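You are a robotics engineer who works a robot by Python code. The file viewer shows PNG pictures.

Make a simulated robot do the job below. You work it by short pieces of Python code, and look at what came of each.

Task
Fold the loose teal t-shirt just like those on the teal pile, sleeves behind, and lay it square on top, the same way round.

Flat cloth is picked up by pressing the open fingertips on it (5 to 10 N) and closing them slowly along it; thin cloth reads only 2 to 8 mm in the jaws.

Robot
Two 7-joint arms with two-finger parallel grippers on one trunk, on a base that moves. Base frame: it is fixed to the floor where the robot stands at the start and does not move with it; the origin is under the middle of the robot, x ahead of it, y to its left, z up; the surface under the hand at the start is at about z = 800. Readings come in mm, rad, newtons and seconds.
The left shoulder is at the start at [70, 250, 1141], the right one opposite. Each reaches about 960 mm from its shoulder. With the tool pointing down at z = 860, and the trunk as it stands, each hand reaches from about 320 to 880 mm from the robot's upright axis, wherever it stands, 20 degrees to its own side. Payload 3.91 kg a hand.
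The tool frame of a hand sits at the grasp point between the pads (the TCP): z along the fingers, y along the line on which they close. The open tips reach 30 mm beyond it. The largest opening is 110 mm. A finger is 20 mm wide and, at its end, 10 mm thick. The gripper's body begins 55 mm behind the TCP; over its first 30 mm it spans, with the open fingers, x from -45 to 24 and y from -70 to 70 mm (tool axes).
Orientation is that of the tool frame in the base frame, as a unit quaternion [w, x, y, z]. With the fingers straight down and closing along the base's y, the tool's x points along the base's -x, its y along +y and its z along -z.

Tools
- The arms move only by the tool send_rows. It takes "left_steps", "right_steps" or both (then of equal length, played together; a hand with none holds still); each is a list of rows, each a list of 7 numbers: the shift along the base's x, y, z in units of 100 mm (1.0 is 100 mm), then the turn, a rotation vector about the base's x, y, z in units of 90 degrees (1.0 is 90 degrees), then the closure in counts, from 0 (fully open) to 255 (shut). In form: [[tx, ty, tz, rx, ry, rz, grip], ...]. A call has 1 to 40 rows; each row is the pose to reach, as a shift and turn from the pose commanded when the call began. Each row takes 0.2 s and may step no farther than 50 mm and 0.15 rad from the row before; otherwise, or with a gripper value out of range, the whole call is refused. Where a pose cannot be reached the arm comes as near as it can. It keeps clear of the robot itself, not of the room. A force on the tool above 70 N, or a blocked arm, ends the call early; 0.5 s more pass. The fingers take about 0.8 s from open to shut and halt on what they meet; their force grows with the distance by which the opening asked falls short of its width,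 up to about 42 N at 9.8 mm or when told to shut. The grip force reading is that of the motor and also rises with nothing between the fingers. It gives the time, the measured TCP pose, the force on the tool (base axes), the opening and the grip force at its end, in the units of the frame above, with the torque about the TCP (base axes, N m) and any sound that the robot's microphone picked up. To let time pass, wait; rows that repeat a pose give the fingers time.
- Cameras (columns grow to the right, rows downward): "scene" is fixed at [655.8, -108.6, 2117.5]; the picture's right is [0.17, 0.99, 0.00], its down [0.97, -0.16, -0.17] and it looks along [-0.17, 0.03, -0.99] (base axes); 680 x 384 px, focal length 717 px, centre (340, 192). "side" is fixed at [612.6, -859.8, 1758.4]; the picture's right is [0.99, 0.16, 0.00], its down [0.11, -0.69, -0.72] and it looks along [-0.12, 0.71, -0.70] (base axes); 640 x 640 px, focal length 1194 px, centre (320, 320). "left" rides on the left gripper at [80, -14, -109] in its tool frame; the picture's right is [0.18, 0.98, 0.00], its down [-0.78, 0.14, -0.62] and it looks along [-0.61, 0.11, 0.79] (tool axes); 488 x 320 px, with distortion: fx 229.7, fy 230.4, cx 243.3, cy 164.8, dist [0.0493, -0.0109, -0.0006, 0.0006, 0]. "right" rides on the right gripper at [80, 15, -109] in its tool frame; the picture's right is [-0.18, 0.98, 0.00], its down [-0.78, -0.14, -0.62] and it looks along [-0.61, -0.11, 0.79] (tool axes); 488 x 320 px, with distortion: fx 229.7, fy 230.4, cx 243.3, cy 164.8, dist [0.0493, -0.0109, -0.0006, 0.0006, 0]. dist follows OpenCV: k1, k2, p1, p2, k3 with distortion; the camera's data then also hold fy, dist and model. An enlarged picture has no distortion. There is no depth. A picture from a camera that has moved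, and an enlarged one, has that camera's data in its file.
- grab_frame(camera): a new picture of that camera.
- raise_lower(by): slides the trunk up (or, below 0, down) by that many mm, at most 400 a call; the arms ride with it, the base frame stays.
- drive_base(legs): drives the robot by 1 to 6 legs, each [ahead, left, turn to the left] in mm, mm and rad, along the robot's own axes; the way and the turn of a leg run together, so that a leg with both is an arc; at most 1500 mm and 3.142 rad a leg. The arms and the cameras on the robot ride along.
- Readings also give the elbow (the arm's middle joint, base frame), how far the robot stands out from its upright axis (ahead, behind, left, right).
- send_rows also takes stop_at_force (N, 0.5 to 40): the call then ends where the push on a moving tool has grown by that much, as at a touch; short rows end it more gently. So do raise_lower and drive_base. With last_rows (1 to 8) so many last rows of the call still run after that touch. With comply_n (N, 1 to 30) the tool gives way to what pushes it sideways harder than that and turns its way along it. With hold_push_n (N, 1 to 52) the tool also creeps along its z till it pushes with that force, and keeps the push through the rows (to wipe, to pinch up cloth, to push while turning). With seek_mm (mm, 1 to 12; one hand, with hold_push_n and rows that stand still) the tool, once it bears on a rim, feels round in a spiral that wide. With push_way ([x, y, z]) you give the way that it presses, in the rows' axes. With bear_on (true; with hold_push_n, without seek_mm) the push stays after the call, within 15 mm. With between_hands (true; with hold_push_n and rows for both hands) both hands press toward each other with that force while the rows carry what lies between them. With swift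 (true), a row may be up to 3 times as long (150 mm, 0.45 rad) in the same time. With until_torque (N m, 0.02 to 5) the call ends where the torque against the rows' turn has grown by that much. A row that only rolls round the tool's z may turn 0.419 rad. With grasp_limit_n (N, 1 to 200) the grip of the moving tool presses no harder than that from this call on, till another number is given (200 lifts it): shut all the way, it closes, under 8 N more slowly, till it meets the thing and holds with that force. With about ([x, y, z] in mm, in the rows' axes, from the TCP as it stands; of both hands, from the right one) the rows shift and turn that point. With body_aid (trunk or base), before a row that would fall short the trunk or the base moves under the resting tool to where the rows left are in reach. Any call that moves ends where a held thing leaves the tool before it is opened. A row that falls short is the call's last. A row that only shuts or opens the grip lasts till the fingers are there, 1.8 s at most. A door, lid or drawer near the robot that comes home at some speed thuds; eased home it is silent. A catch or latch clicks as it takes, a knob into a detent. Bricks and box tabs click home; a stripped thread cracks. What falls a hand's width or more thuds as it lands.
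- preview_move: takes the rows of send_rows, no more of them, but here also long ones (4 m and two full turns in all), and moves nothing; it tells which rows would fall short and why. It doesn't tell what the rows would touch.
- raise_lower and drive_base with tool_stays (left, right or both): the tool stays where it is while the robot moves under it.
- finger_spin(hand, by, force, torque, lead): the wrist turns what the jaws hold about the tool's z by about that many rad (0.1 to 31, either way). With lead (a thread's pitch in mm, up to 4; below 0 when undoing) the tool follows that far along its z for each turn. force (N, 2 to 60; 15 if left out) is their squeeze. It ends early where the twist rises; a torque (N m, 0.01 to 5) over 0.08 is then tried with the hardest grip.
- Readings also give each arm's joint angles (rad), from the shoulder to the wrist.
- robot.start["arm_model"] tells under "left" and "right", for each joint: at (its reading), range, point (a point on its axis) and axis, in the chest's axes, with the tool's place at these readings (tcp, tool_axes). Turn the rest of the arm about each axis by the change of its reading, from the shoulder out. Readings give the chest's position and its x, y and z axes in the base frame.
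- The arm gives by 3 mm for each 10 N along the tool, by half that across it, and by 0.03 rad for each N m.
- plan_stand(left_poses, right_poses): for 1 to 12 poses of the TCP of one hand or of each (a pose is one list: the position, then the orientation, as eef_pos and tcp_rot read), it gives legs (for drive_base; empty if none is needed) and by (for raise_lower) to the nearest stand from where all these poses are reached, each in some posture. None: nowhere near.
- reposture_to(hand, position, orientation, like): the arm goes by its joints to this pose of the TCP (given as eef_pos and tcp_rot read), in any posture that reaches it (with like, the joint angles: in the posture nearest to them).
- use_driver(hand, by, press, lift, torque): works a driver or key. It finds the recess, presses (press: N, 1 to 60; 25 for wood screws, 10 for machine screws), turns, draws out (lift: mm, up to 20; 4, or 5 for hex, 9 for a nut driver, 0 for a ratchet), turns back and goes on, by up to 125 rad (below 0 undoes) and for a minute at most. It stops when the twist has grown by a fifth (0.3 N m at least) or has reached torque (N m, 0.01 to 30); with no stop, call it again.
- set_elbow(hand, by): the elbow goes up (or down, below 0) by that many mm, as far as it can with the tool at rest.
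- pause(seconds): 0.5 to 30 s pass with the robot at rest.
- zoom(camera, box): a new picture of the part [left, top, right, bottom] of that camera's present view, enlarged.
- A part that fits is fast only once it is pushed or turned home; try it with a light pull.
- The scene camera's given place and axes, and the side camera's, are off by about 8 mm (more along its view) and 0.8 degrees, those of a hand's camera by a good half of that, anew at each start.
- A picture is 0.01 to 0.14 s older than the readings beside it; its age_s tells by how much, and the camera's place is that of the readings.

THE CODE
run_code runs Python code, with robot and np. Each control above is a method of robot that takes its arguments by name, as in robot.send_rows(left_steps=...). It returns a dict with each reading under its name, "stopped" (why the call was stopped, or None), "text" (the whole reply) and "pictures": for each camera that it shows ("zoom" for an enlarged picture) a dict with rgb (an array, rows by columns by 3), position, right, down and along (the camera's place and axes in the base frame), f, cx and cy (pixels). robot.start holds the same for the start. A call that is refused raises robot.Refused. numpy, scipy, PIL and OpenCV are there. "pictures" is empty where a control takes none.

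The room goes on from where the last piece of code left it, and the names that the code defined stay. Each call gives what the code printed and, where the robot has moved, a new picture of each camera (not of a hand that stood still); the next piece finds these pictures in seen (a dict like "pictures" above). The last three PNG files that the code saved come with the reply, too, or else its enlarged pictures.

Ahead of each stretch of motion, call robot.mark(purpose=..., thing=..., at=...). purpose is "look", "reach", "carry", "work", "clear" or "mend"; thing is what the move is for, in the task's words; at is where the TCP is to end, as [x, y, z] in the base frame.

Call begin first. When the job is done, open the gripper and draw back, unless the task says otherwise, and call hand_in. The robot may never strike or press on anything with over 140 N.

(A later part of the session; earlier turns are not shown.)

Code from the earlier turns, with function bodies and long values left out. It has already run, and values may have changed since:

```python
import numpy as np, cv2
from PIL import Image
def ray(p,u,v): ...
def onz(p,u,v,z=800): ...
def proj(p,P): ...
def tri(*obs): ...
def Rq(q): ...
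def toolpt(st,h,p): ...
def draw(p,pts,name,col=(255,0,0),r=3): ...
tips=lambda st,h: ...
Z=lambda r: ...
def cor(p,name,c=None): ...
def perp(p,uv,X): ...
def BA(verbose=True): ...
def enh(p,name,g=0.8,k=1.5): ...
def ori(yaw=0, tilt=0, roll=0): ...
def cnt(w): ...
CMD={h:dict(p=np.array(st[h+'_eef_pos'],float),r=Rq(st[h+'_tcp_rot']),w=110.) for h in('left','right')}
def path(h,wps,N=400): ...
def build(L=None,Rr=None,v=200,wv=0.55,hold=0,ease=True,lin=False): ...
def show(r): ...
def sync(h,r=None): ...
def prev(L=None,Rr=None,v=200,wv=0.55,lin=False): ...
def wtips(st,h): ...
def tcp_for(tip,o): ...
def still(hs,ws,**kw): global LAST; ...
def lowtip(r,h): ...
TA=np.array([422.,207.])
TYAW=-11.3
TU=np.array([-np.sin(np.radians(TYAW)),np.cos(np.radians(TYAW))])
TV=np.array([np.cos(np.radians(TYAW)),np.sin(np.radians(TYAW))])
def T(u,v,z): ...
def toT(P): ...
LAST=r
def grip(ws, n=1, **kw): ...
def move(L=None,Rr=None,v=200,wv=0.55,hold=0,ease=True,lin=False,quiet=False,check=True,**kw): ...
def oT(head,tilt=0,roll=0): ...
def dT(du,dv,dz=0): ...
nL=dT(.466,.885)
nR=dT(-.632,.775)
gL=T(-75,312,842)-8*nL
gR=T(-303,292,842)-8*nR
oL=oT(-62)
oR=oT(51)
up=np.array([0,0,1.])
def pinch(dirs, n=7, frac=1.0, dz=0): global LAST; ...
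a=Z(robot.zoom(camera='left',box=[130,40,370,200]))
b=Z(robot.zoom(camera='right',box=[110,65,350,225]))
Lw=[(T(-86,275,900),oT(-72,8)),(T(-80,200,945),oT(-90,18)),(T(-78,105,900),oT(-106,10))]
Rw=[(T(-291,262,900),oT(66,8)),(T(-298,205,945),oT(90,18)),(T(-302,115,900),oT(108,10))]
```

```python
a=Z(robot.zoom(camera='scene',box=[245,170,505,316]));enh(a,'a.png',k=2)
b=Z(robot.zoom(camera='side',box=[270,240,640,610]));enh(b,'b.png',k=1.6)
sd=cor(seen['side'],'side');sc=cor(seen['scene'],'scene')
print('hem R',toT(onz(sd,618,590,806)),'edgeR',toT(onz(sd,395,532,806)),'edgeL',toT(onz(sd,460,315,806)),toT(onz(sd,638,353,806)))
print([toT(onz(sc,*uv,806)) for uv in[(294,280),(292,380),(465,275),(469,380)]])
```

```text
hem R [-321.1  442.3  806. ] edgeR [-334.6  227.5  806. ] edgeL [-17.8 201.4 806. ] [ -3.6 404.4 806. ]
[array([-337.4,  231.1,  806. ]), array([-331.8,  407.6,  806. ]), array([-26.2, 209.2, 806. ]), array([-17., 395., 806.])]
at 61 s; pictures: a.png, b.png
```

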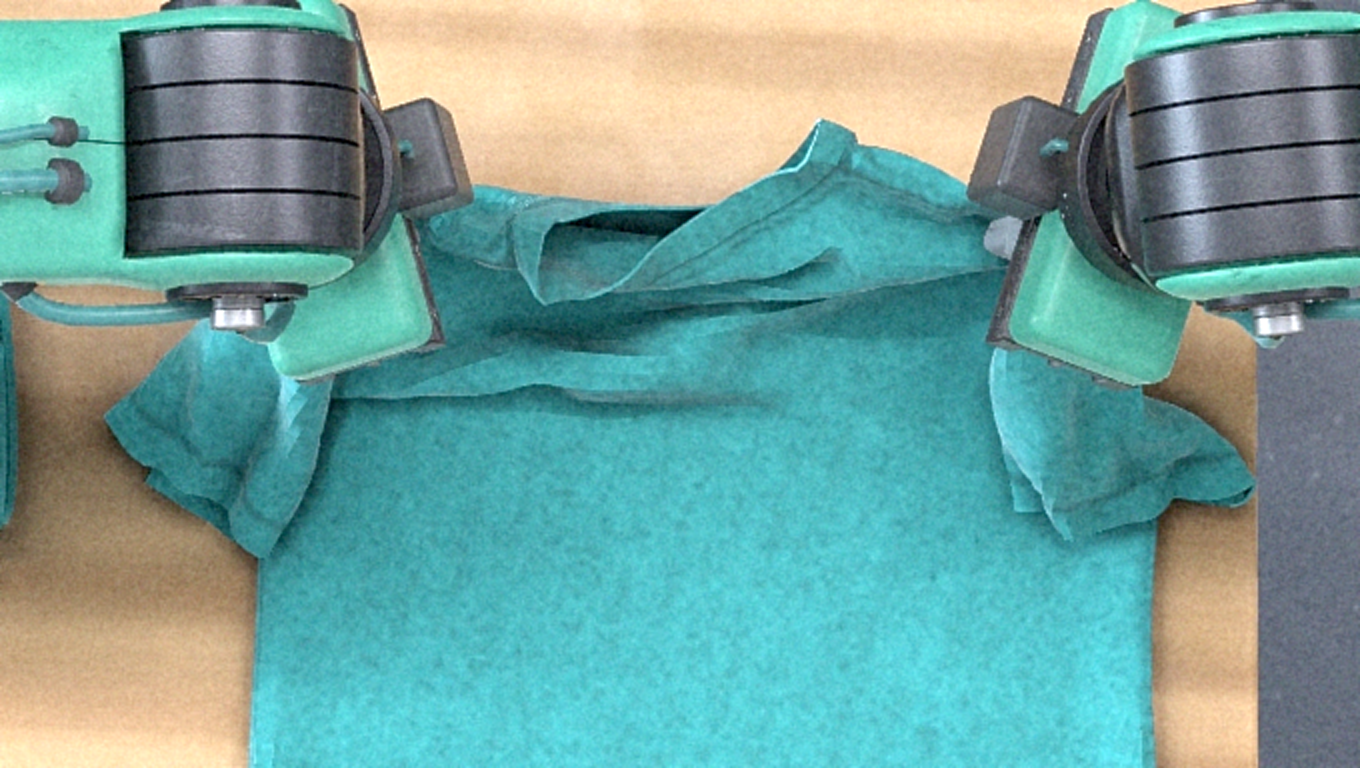

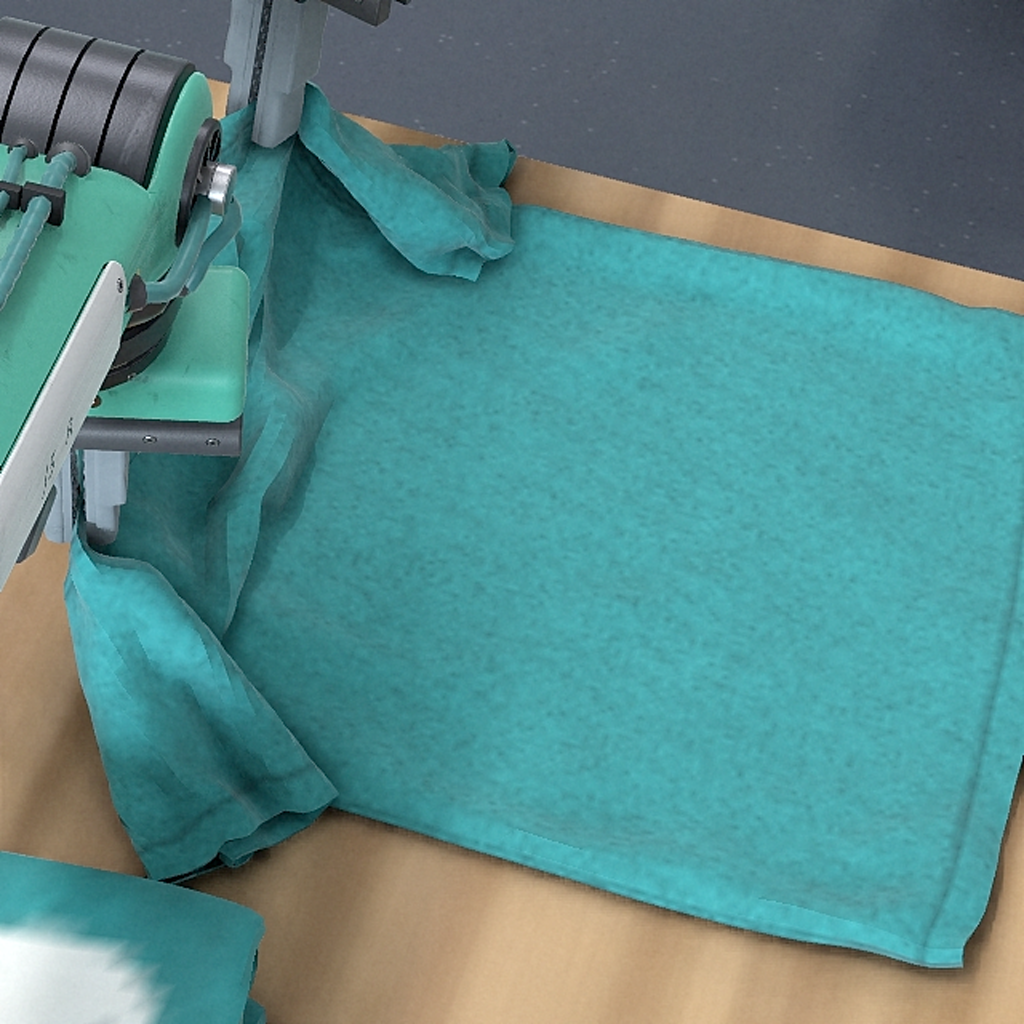

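```python
print(toT(onz(sd,639,485,806)))
robot.mark(purpose='work',thing='loose teal t-shirt (lay the shoulders down flat)',at=list(T(-68,72,846)))
Lw=[(T(-69,85,875),oT(-106,5)),(T(-68,70,844),oT(-108,0))]
Rw=[(T(-305,94,875),oT(108,5)),(T(-305,79,844),oT(110,0))]
r=move(Lw,Rw,v=80)
a=Z(robot.zoom(camera='scene',box=[245,160,505,306]));enh(a,'a.png',k=2)
```

```text
[-190.1  438.6  806. ]
left [477.3 126.  843.2] dp [-0.  -0.6 -0.8] dr 0.004 F [-0.7 -2.4  0.8] w 2.4 g 41.9 elb [ 546.1  480.7 1113.9]
right [ 440.2 -107.5  843.8] dp [ 0.5  0.1 -0.2] dr 0.007 F [0.6 2.7 0.1] w 3.1 g 41.9 elb [ 443.1 -467.9 1126.8]
t 62.4 stopped None
at 62 s; pictures: scene, right, left, side, a.png
```

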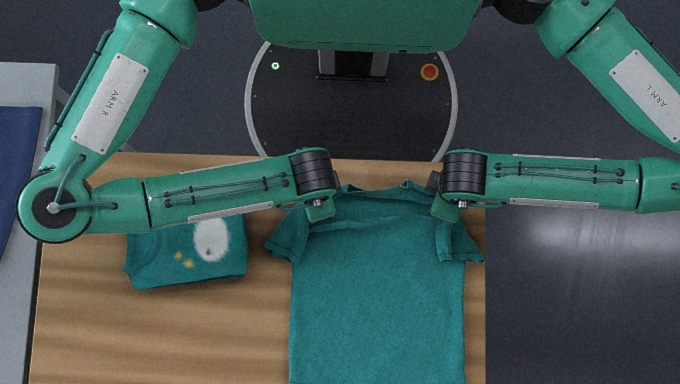

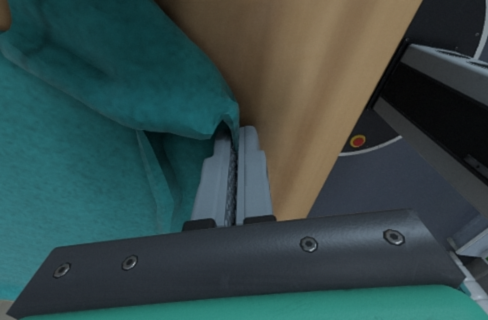

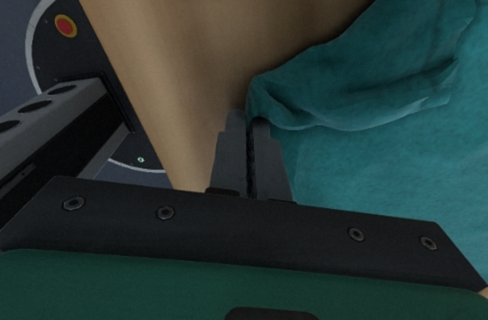

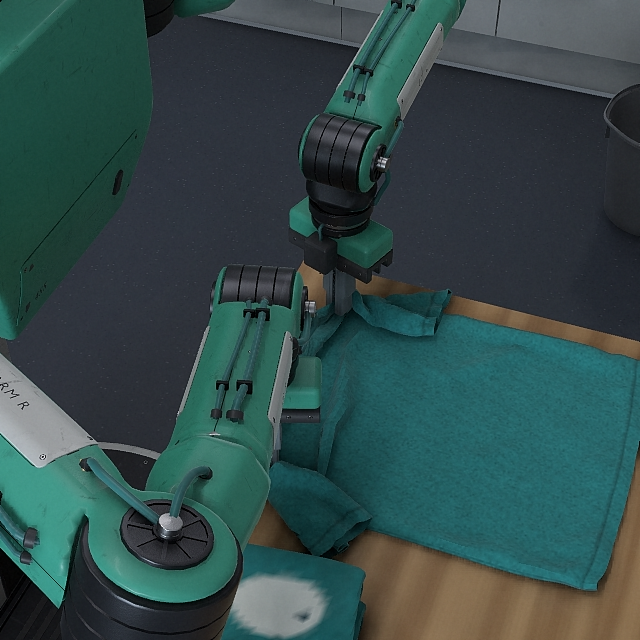

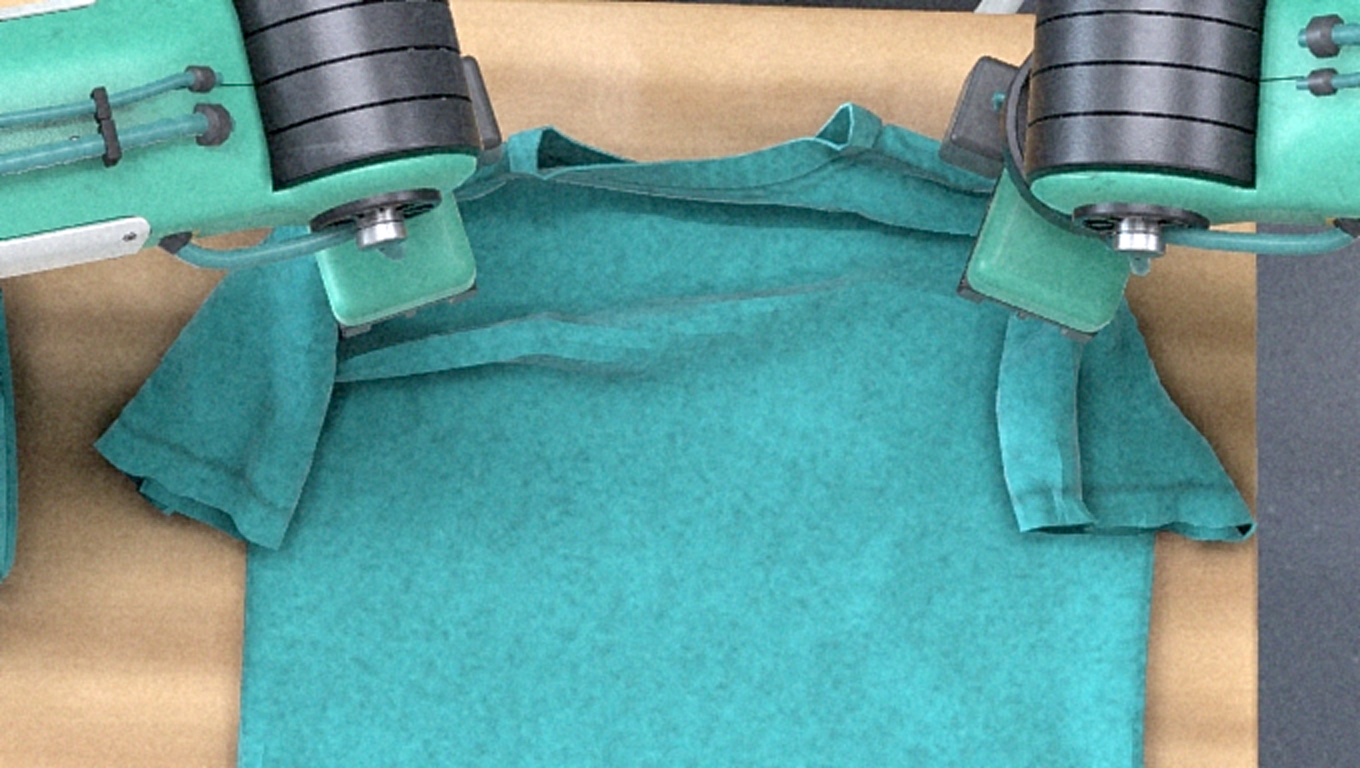

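```python
robot.mark(purpose='clear',thing='shoulders of the loose teal t-shirt',at=list(T(40,110,990)))
pl=CMD['left']['p'];pr=CMD['right']['p']
r=move([(pl+dT(2,-11,2),None,26)],[(pr+dT(-3,-11,2),None,26)],v=25,ease=False,hold=1,quiet=True)
Lw=[(T(-62,58,900),None,30),(T(60,120,985),oT(-95),42)]
Rw=[(T(-310,62,900),None,30),(T(-375,45,985),oT(95),42)]
r=move(Lw,Rw,v=180)
```

```text
left [551.6 241.4 984.9] dp [ 0.2 -0.9 -0.1] dr 0.008 F [-0.2  0.   0.2] w 41.6 g 0.2 elb [ 433.   592.9 1168.9]
right [ 393.8 -169.5  984.3] dp [ 1.2  0.  -0.7] dr 0.007 F [0. 0. 0.] w 42.3 g 0.0 elb [ 368.9 -538.1 1212. ]
t 66.6 stopped None
at 67 s; pictures: scene, right, left, side
```

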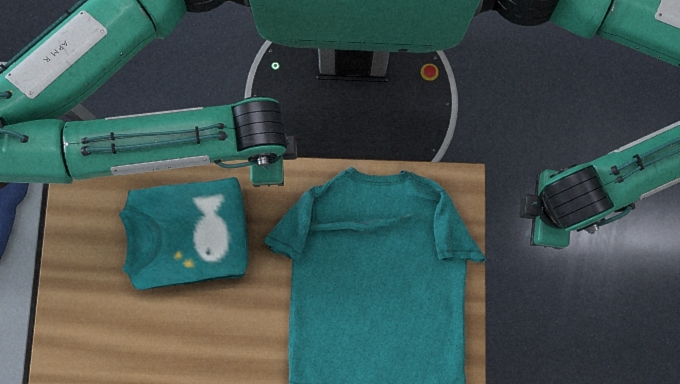

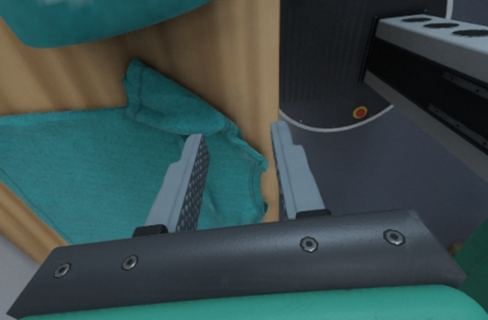

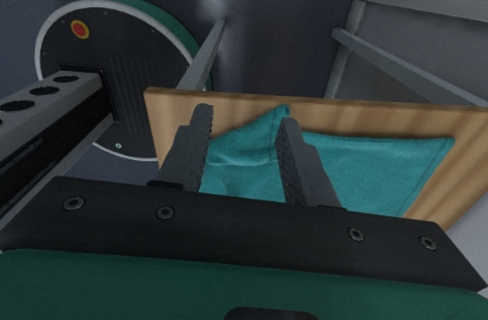

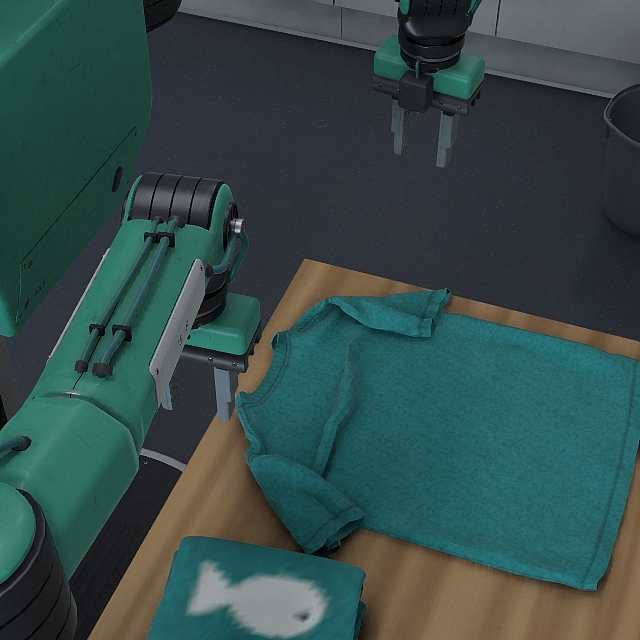

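```python
def ortho(p,name,u0=-480,u1=40,v0=-20,v1=470,z=807,k=2,gain=True,grid=50):
    us=np.arange(u0,u1,1/k);vs=np.arange(v0,v1,1/k)
    U,V=np.meshgrid(us,vs)
    P=np.concatenate([TA+U.reshape(-1,1)*TU+V.reshape(-1,1)*TV,np.full((U.size,1),z)],1)
    uv=proj(p,P).astype(np.float32)
    im=cv2.remap(p['rgb'],uv[:,0].reshape(U.shape),uv[:,1].reshape(U.shape),cv2.INTER_CUBIC)
    if gain:
        g=im[...,1].astype(np.float32);hi=np.percentile(g,99.5)*1.1
        im=(np.clip(im/hi,0,1)**0.85*255).astype(np.uint8)
    im=np.ascontiguousarray(im)
    for u in range(int(np.ceil(u0/grid))*grid,u1,grid):
        x=int((u-u0)*k);cv2.putText(im,str(u),(x-15,12),0,0.4,(0,0,0),1)
        for v in range(int(np.ceil(v0/grid))*grid,v1,grid):
            y=int((v-v0)*k);cv2.drawMarker(im,(x,y),(255,0,0),0,7,1)
    for v in range(int(np.ceil(v0/grid))*grid,v1,grid): cv2.putText(im,str(v),(2,int((v-v0)*k)+4),0,0.4,(0,0,0),1)
    Image.fromarray(im).save(name)
a=Z(robot.zoom(camera='scene',box=[170,155,575,384]));ortho(cor(a,'scene'),'a.png')
b=Z(robot.zoom(camera='side',box=[220,215,640,635]));ortho(cor(b,'side'),'b.png')
c=Z(robot.zoom(camera='side',box=[220,270,480,570]));enh(c,'c.png',k=1.7)
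```

```text
at 67 s; pictures: a.png, b.png, c.png
```

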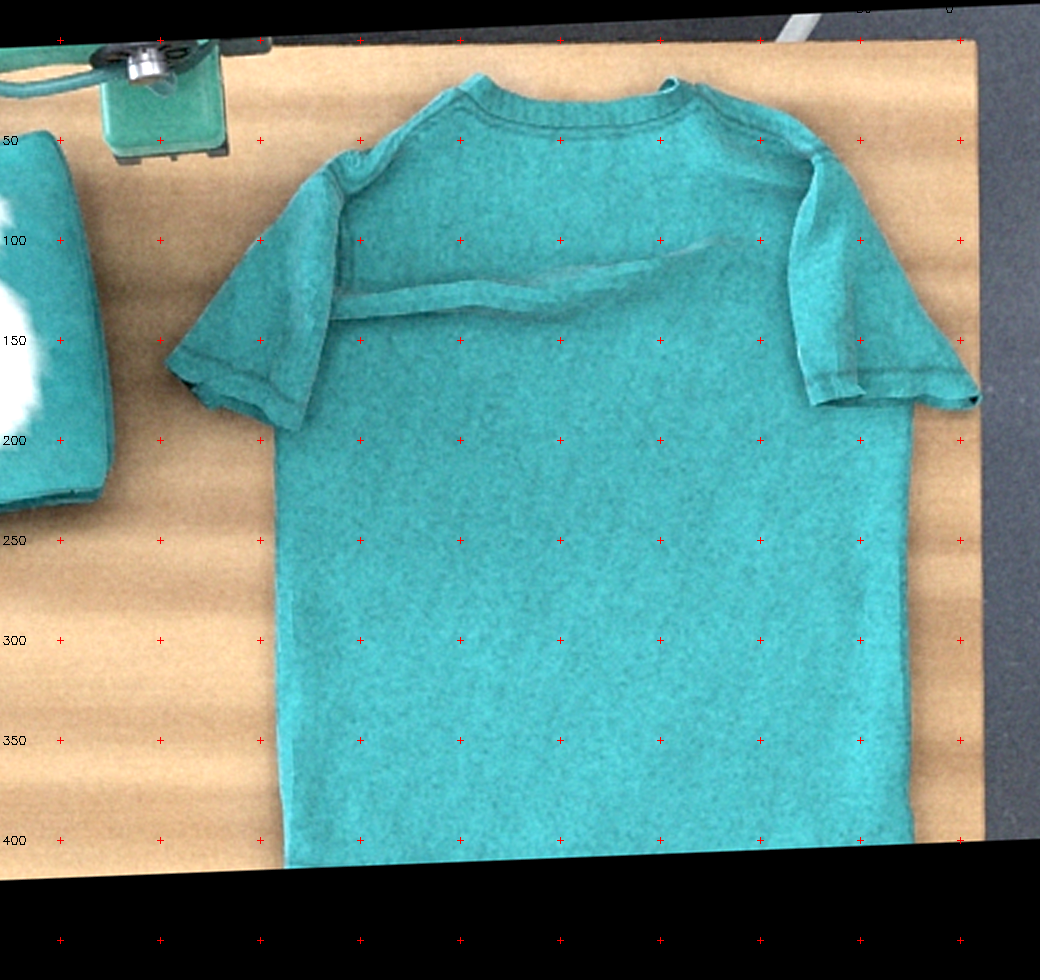

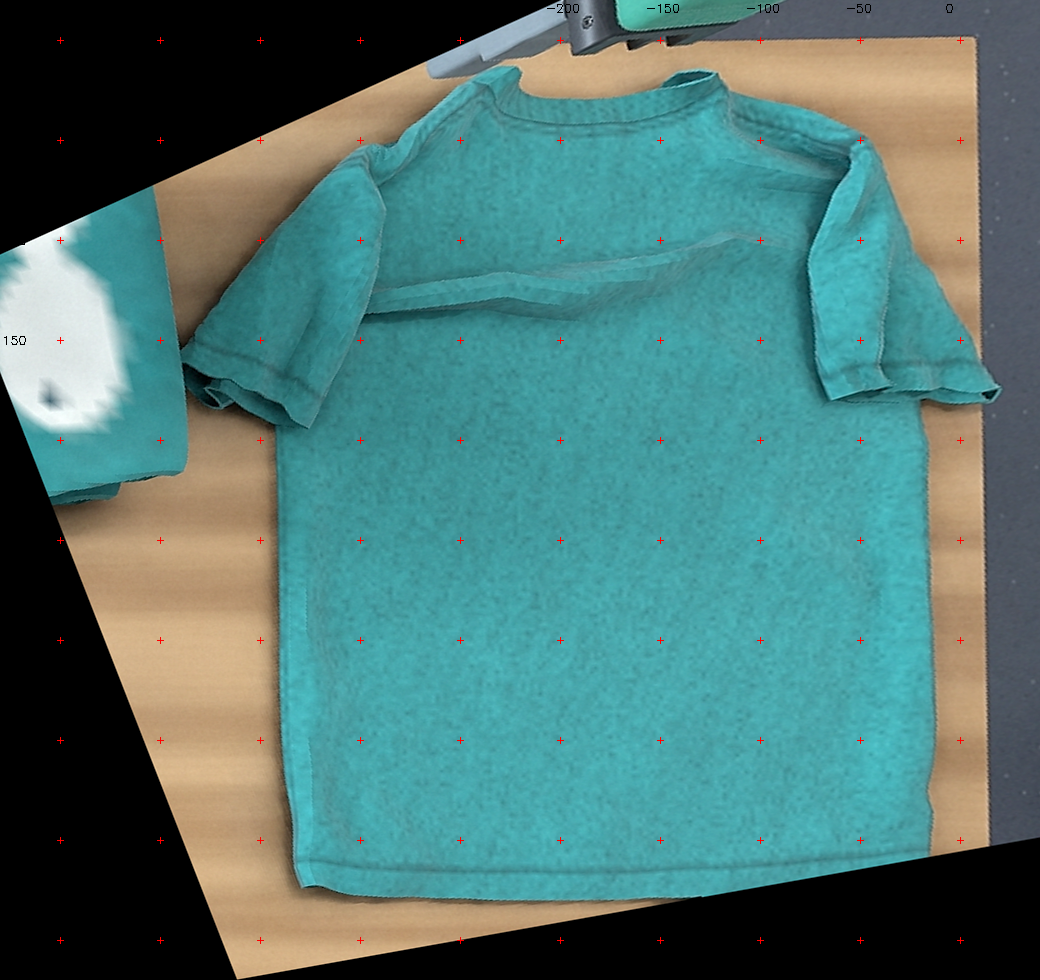

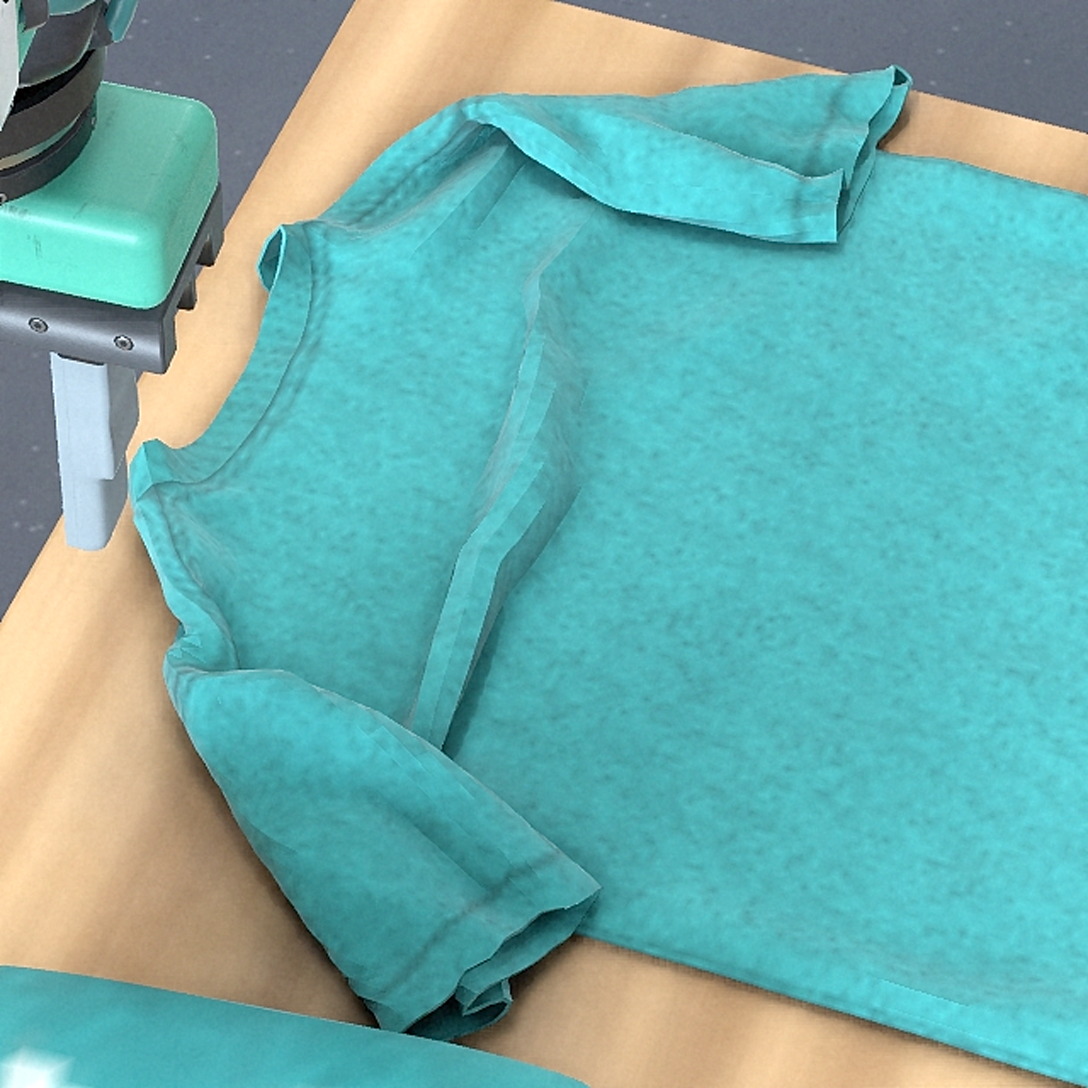

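```python
print('hemL',toT(onz(cor(seen['left'],'left'),453,138,808)))
def tipT(u,v,z,o): return tcp_for(T(u,v,z),o)
oL=oT(0);oR=oT(0)
Lw=[(T(10,300,930),oT(-45),40),(T(-27,385,880),oL),(T(-27,385,838),)]
Rw=[(T(-220,110,945),oT(48),40),(T(-77,166,885),oR),(T(-77,166,841),)]
robot.mark(purpose='reach',thing='left side and sleeve of the loose teal t-shirt',at=list(T(-27,385,838)))
r=move(Lw,Rw,v=190,wv=0.65)
r=still(['left','right'],{'left':[40]*5,'right':[40]*5},hold_push_n=3)
```

```text
hemL [-18.7 414.5 808. ]
left [794.6 105.4 836.8] dp [ 0.4  0.3 -1.2] dr 0.010 F [-0.3 -0.2  0.4] w 41.6 g 0.0 elb [ 588.   402.9 1118.8]
right [570.6  99.6 839.8] dp [ 0.9  0.6 -1.2] dr 0.003 F [0.  0.2 0.7] w 39.2 g 0.5 elb [ 518.1 -252.8 1135.8]
t 70.6 stopped None
left [794.6 105.2 835.7] dp [0. 0. 0.] dr 0.000 F [-0.3  0.6  2.9] w 41.3 g 0.1 elb [ 587.9  403.  1118.2]
right [570.5  99.3 838.5] dp [0. 0. 0.] dr 0.000 F [0.3 0.5 2.5] w 39.2 g 0.4 elb [ 518.1 -253.  1135. ]
t 71.9 stopped None
at 72 s; pictures: scene, right, left, side
```

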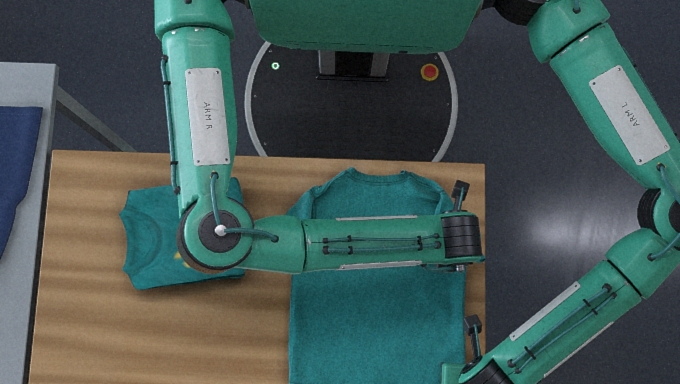

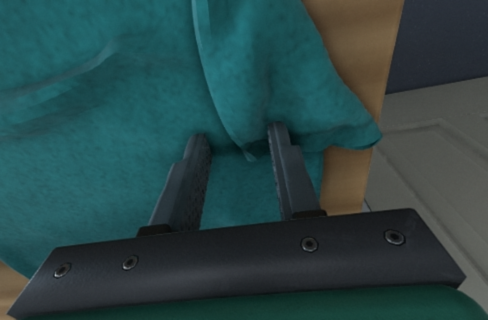

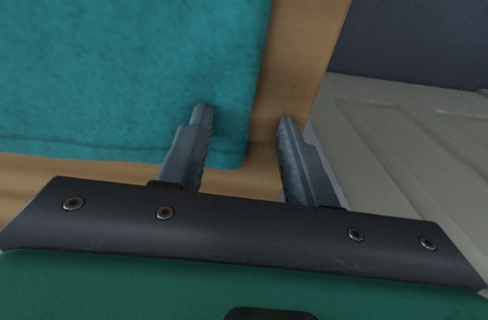

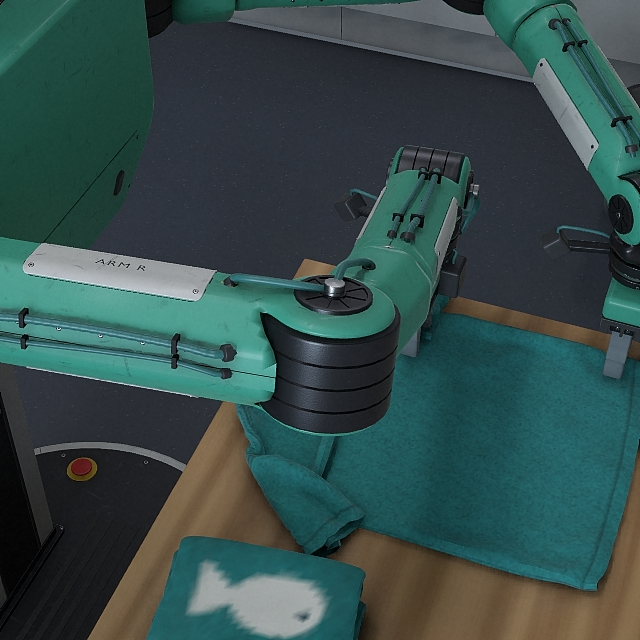

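```python
print('edge',toT(onz(cor(seen['left'],'left'),249,135,810)),toT(onz(cor(seen['left'],'left'),245,168,810)))
robot.mark(purpose='reach',thing='left side and sleeve of the loose teal t-shirt',at=list(T(-45,385,836)))
r=pinch({'left':dT(-1,0),'right':dT(1,0)})
a=Z(robot.zoom(camera='left',box=[130,40,370,200]));enh(a,'a.png',k=1.5)
b=Z(robot.zoom(camera='right',box=[110,65,350,225]));enh(b,'b.png',k=1.5)
```

```text
edge [-24. 390. 810.] [-21.8 417.5 810. ]
left [790.5  87.8 835.7] dp [-0.6  0.3  0. ] dr 0.006 F [-0.4  0.8  3.6] w 2.4 g 41.8 elb [ 591.9  391.9 1115.9]
right [573.5 117.  838.1] dp [-0.5  0.  -0.4] dr 0.004 F [ 0.  -0.9  3.6] w 2.8 g 41.9 elb [ 518.9 -236.  1130.8]
t 74.1 stopped None
at 74 s; pictures: scene, right, left, side, a.png, b.png
```

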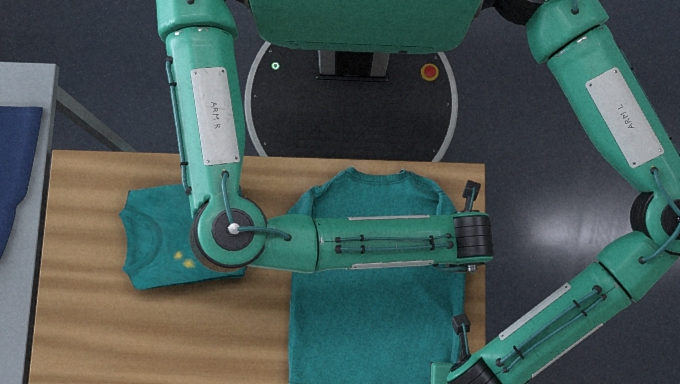

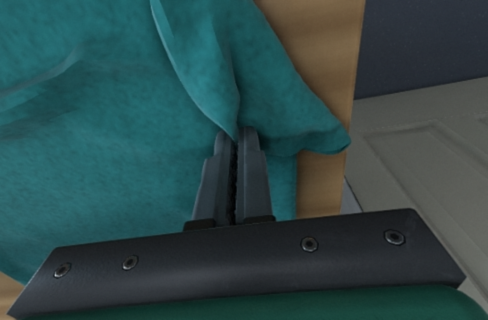

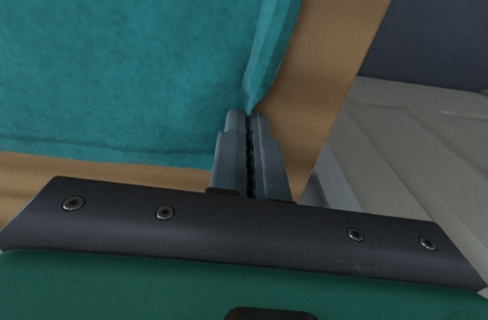

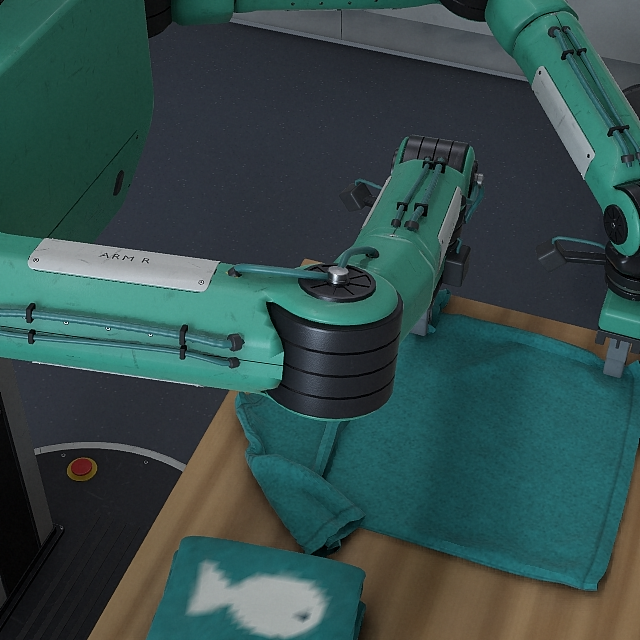

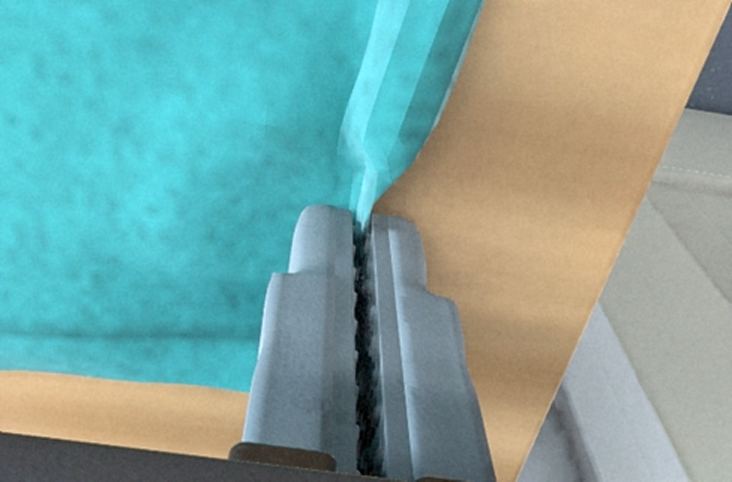

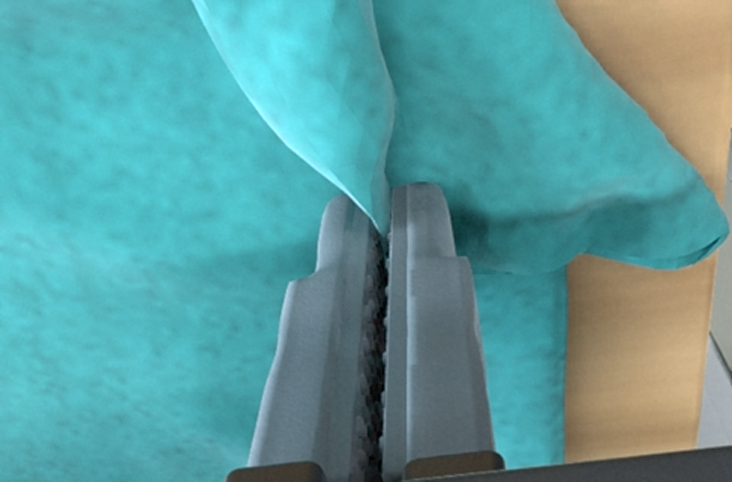

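```python
Lw=[];Rw=[]
for (u,z,ro) in [(-56,834,5),(-92,852,18),(-122,843,30),(-137,826,35)]:
    o=oT(0,0,ro);Lw.append((tipT(u,386,z,o),o))
for (u,v,z,hd) in [(-82,160,858,-12),(-148,143,882,-33),(-200,129,862,-52),(-232,121,835,-62)]:
    o=oT(hd);Rw.append((tipT(u,v,z,o),o))
robot.mark(purpose='work',thing='left side and sleeve of the loose teal t-shirt (fold behind)',at=list(Lw[-1][0]))
r=move(Lw,Rw,v=90)
```

```text
left [770.3 -20.6 849.4] dp [-0.  -0.7 -1.2] dr 0.009 F [-0.7  0.   0.6] w 2.1 g 41.9 elb [ 611.   194.1 1137.7]
right [495.1 -44.9 863.9] dp [-0.1 -0.7 -1.1] dr 0.004 F [0.1 0.2 0.1] w 2.8 g 41.8 elb [ 483.  -397.  1166.9]
t 77.7 stopped None
at 78 s; pictures: scene, right, left, side
```

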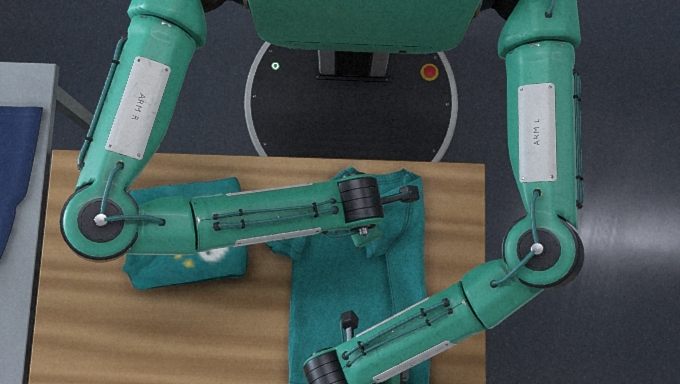

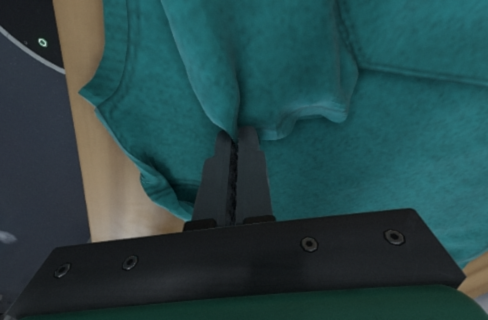

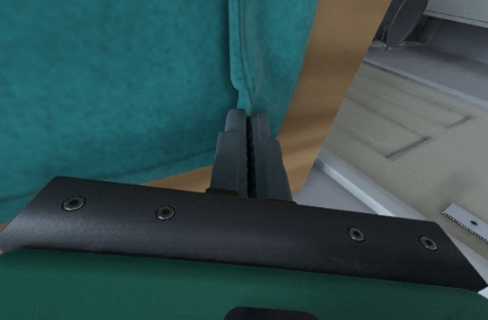

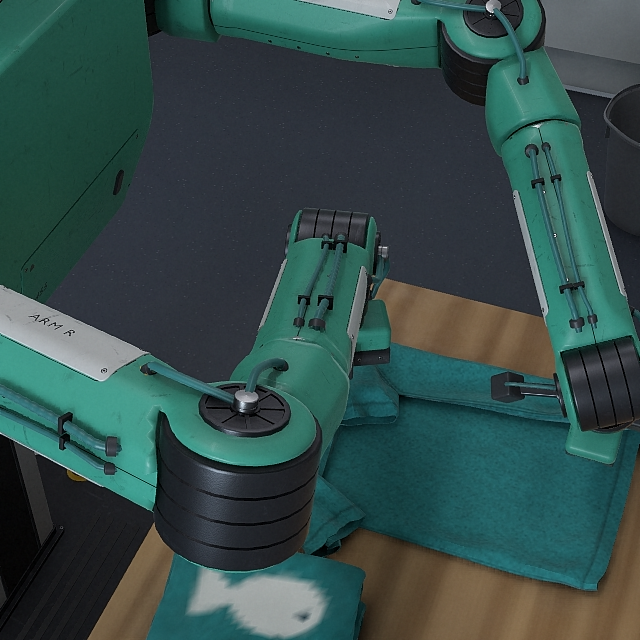

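```python
def look(z=812,side=True,**kw):
    global a,b
    a=Z(robot.zoom(camera='scene',box=[170,155,575,384]));ortho(cor(a,'scene'),'a.png',z=z,**kw)
    if side: b=Z(robot.zoom(camera='side',box=[220,215,640,635]));ortho(cor(b,'side'),'b.png',z=z,**kw)
look(side=False)
```

```text
at 78 s; pictures: a.png
```

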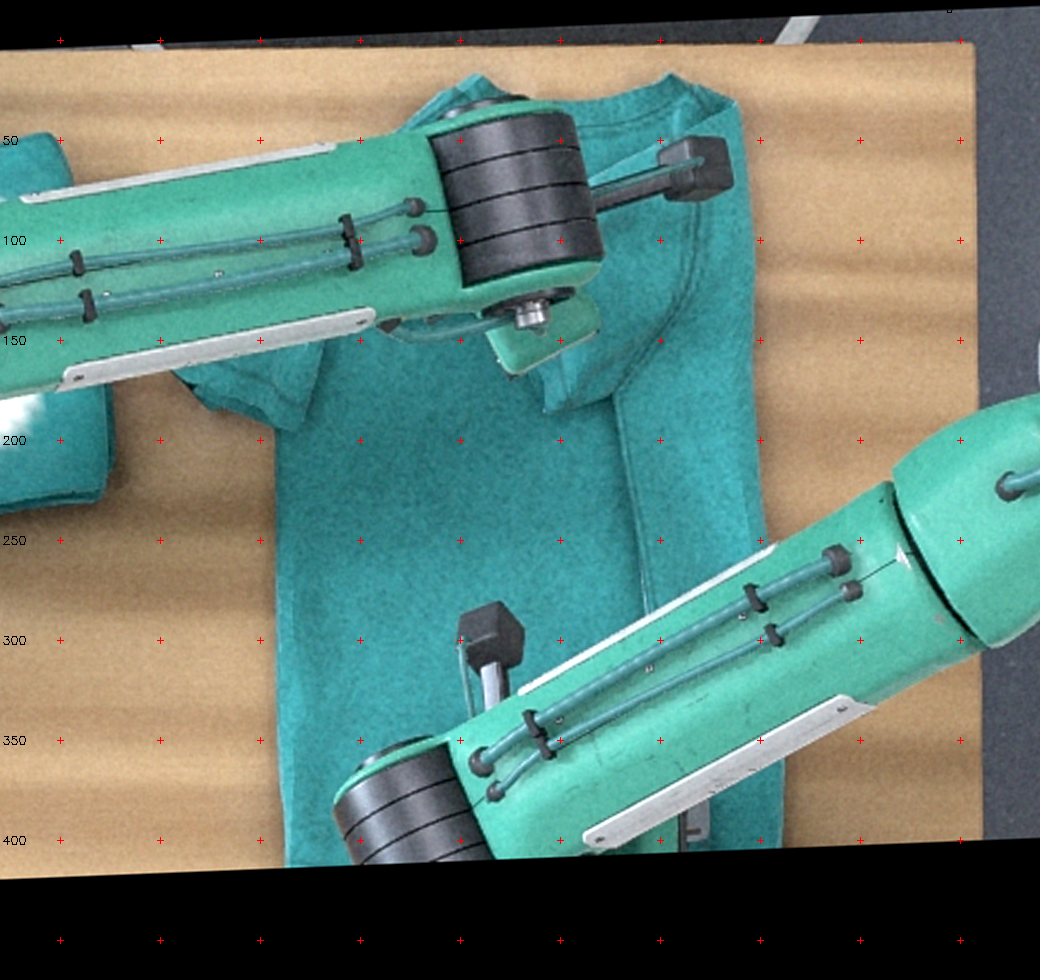

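```python
def unpinch(dirs,w=24,n=3):
    # dirs: {hand: unit vector toward the finger that moves}
    global LAST
    rows={};end={}
    for h,d in dirs.items():
        rr=[]
        for k in range(1,n+1):
            wk=4+(w-4)*k/n;s=np.array(d)*(wk-3)/2
            rr.append([float(x) for x in s/100]+[0,0,0,cnt(wk)])
        rows[h+'_steps']=rr;end[h]=s
    r=robot.send_rows(**rows);LAST=r
    for h in dirs:
        CMD[h]['p']=CMD[h]['p']+end[h];CMD[h]['w']=w
        if r['stopped']: sync(h,r)
    show(r);return r
oL=oT(0,0,35);oR=oT(-62)
r=move([(tipT(-148,387,821,oL),)],[(tipT(-231,121,821,oR),)],v=40)
robot.mark(purpose='clear',thing='left side and sleeve of the loose teal t-shirt',at=list(T(-215,350,950)))
r=unpinch({'left':oL.apply([0,1,0]),'right':oR.apply([0,-1,0])})
pl=CMD['left']['p'];pr=CMD['right']['p']
Lw=[(pl-oL.apply([0,0,40]),),(T(-130,330,960),oT(0,0,10),40)]
Rw=[(pr+45*up,),(T(-330,120,970),oT(-25),40)]
r=move(Lw,Rw,v=150)
```

```text
left [769.4 -30.4 844.3] dp [ 0.3  0.4 -1.3] dr 0.010 F [-0.7  0.   0.7] w 2.1 g 42.5 elb [ 609.   183.  1130.9]
right [495.5 -43.9 849.9] dp [ 0.1 -0.7 -1.1] dr 0.004 F [0.1 0.1 0.3] w 2.8 g 42.3 elb [ 485.1 -393.  1160.9]
t 79.7 stopped None
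left [770.  -22.5 850.5] dp [-0.8 -0.1 -1.1] dr 0.007 F [-0.5  0.   0.5] w 24.1 g 0.1 elb [ 611.1  192.1 1136.1]
right [485.2 -46.5 849.9] dp [-0.1 -0.3 -1.1] dr 0.005 F [-0.1  0.1  0.1] w 23.8 g 0.1 elb [ 484.3 -397.  1161.1]
t 80.6 stopped None
left [720.3  14.6 958.7] dp [ 0.2 -0.3 -1.3] dr 0.008 F [-0.4 -0.2  0.3] w 39.2 g 0.1 elb [ 605.9  335.9 1186.9]
right [ 475.1 -141.   969.3] dp [ 0.1 -0.9 -0.7] dr 0.007 F [0.1 0.2 0.3] w 39.5 g 0.0 elb [ 407.  -498.  1223.2]
t 83.1 stopped None
at 83 s; pictures: scene, right, left, side
```

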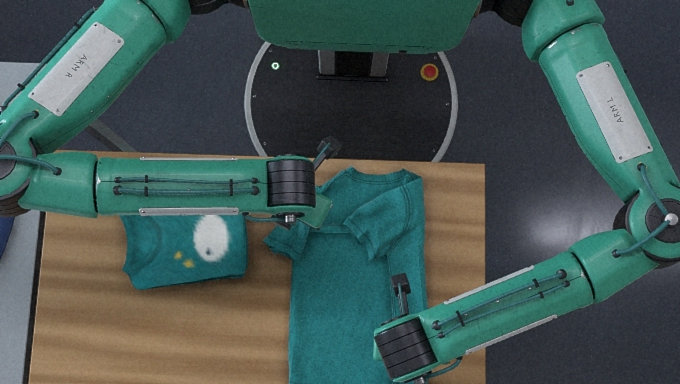

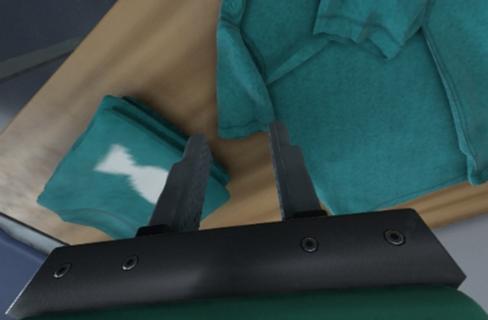

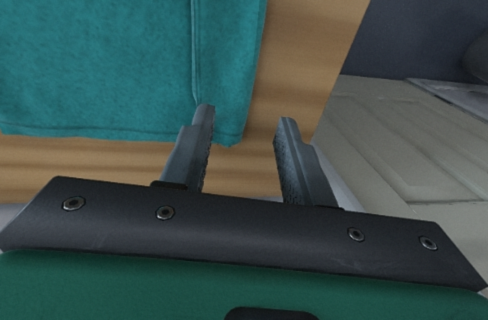

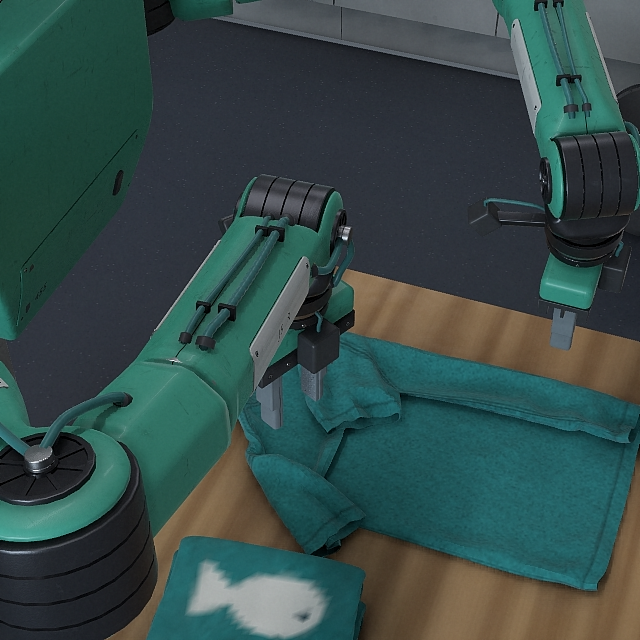

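```python
lc=cor(seen['left'],'left');rc=cor(seen['right'],'right')
print([toT(onz(lc,*uv,812)) for uv in[(267,3),(255,75),(242,135),(195,60),(0,133)]])
print([toT(onz(rc,*uv,812)) for uv in[(329,211),(300,165),(486,182)]])
look()
```

```text
[array([-94.2, 272.3, 812. ]), array([-91.4, 334.6, 812. ]), array([-91.9, 409.9, 812. ]), array([-154.8,  328.3,  812. ]), array([-342.4,  427.4,  812. ])]
[array([-338.1,  383.2,  812. ]), array([-333.1,  267.3,  812. ]), array([-130.7,  446.9,  812. ])]
at 83 s; pictures: a.png, b.png
```

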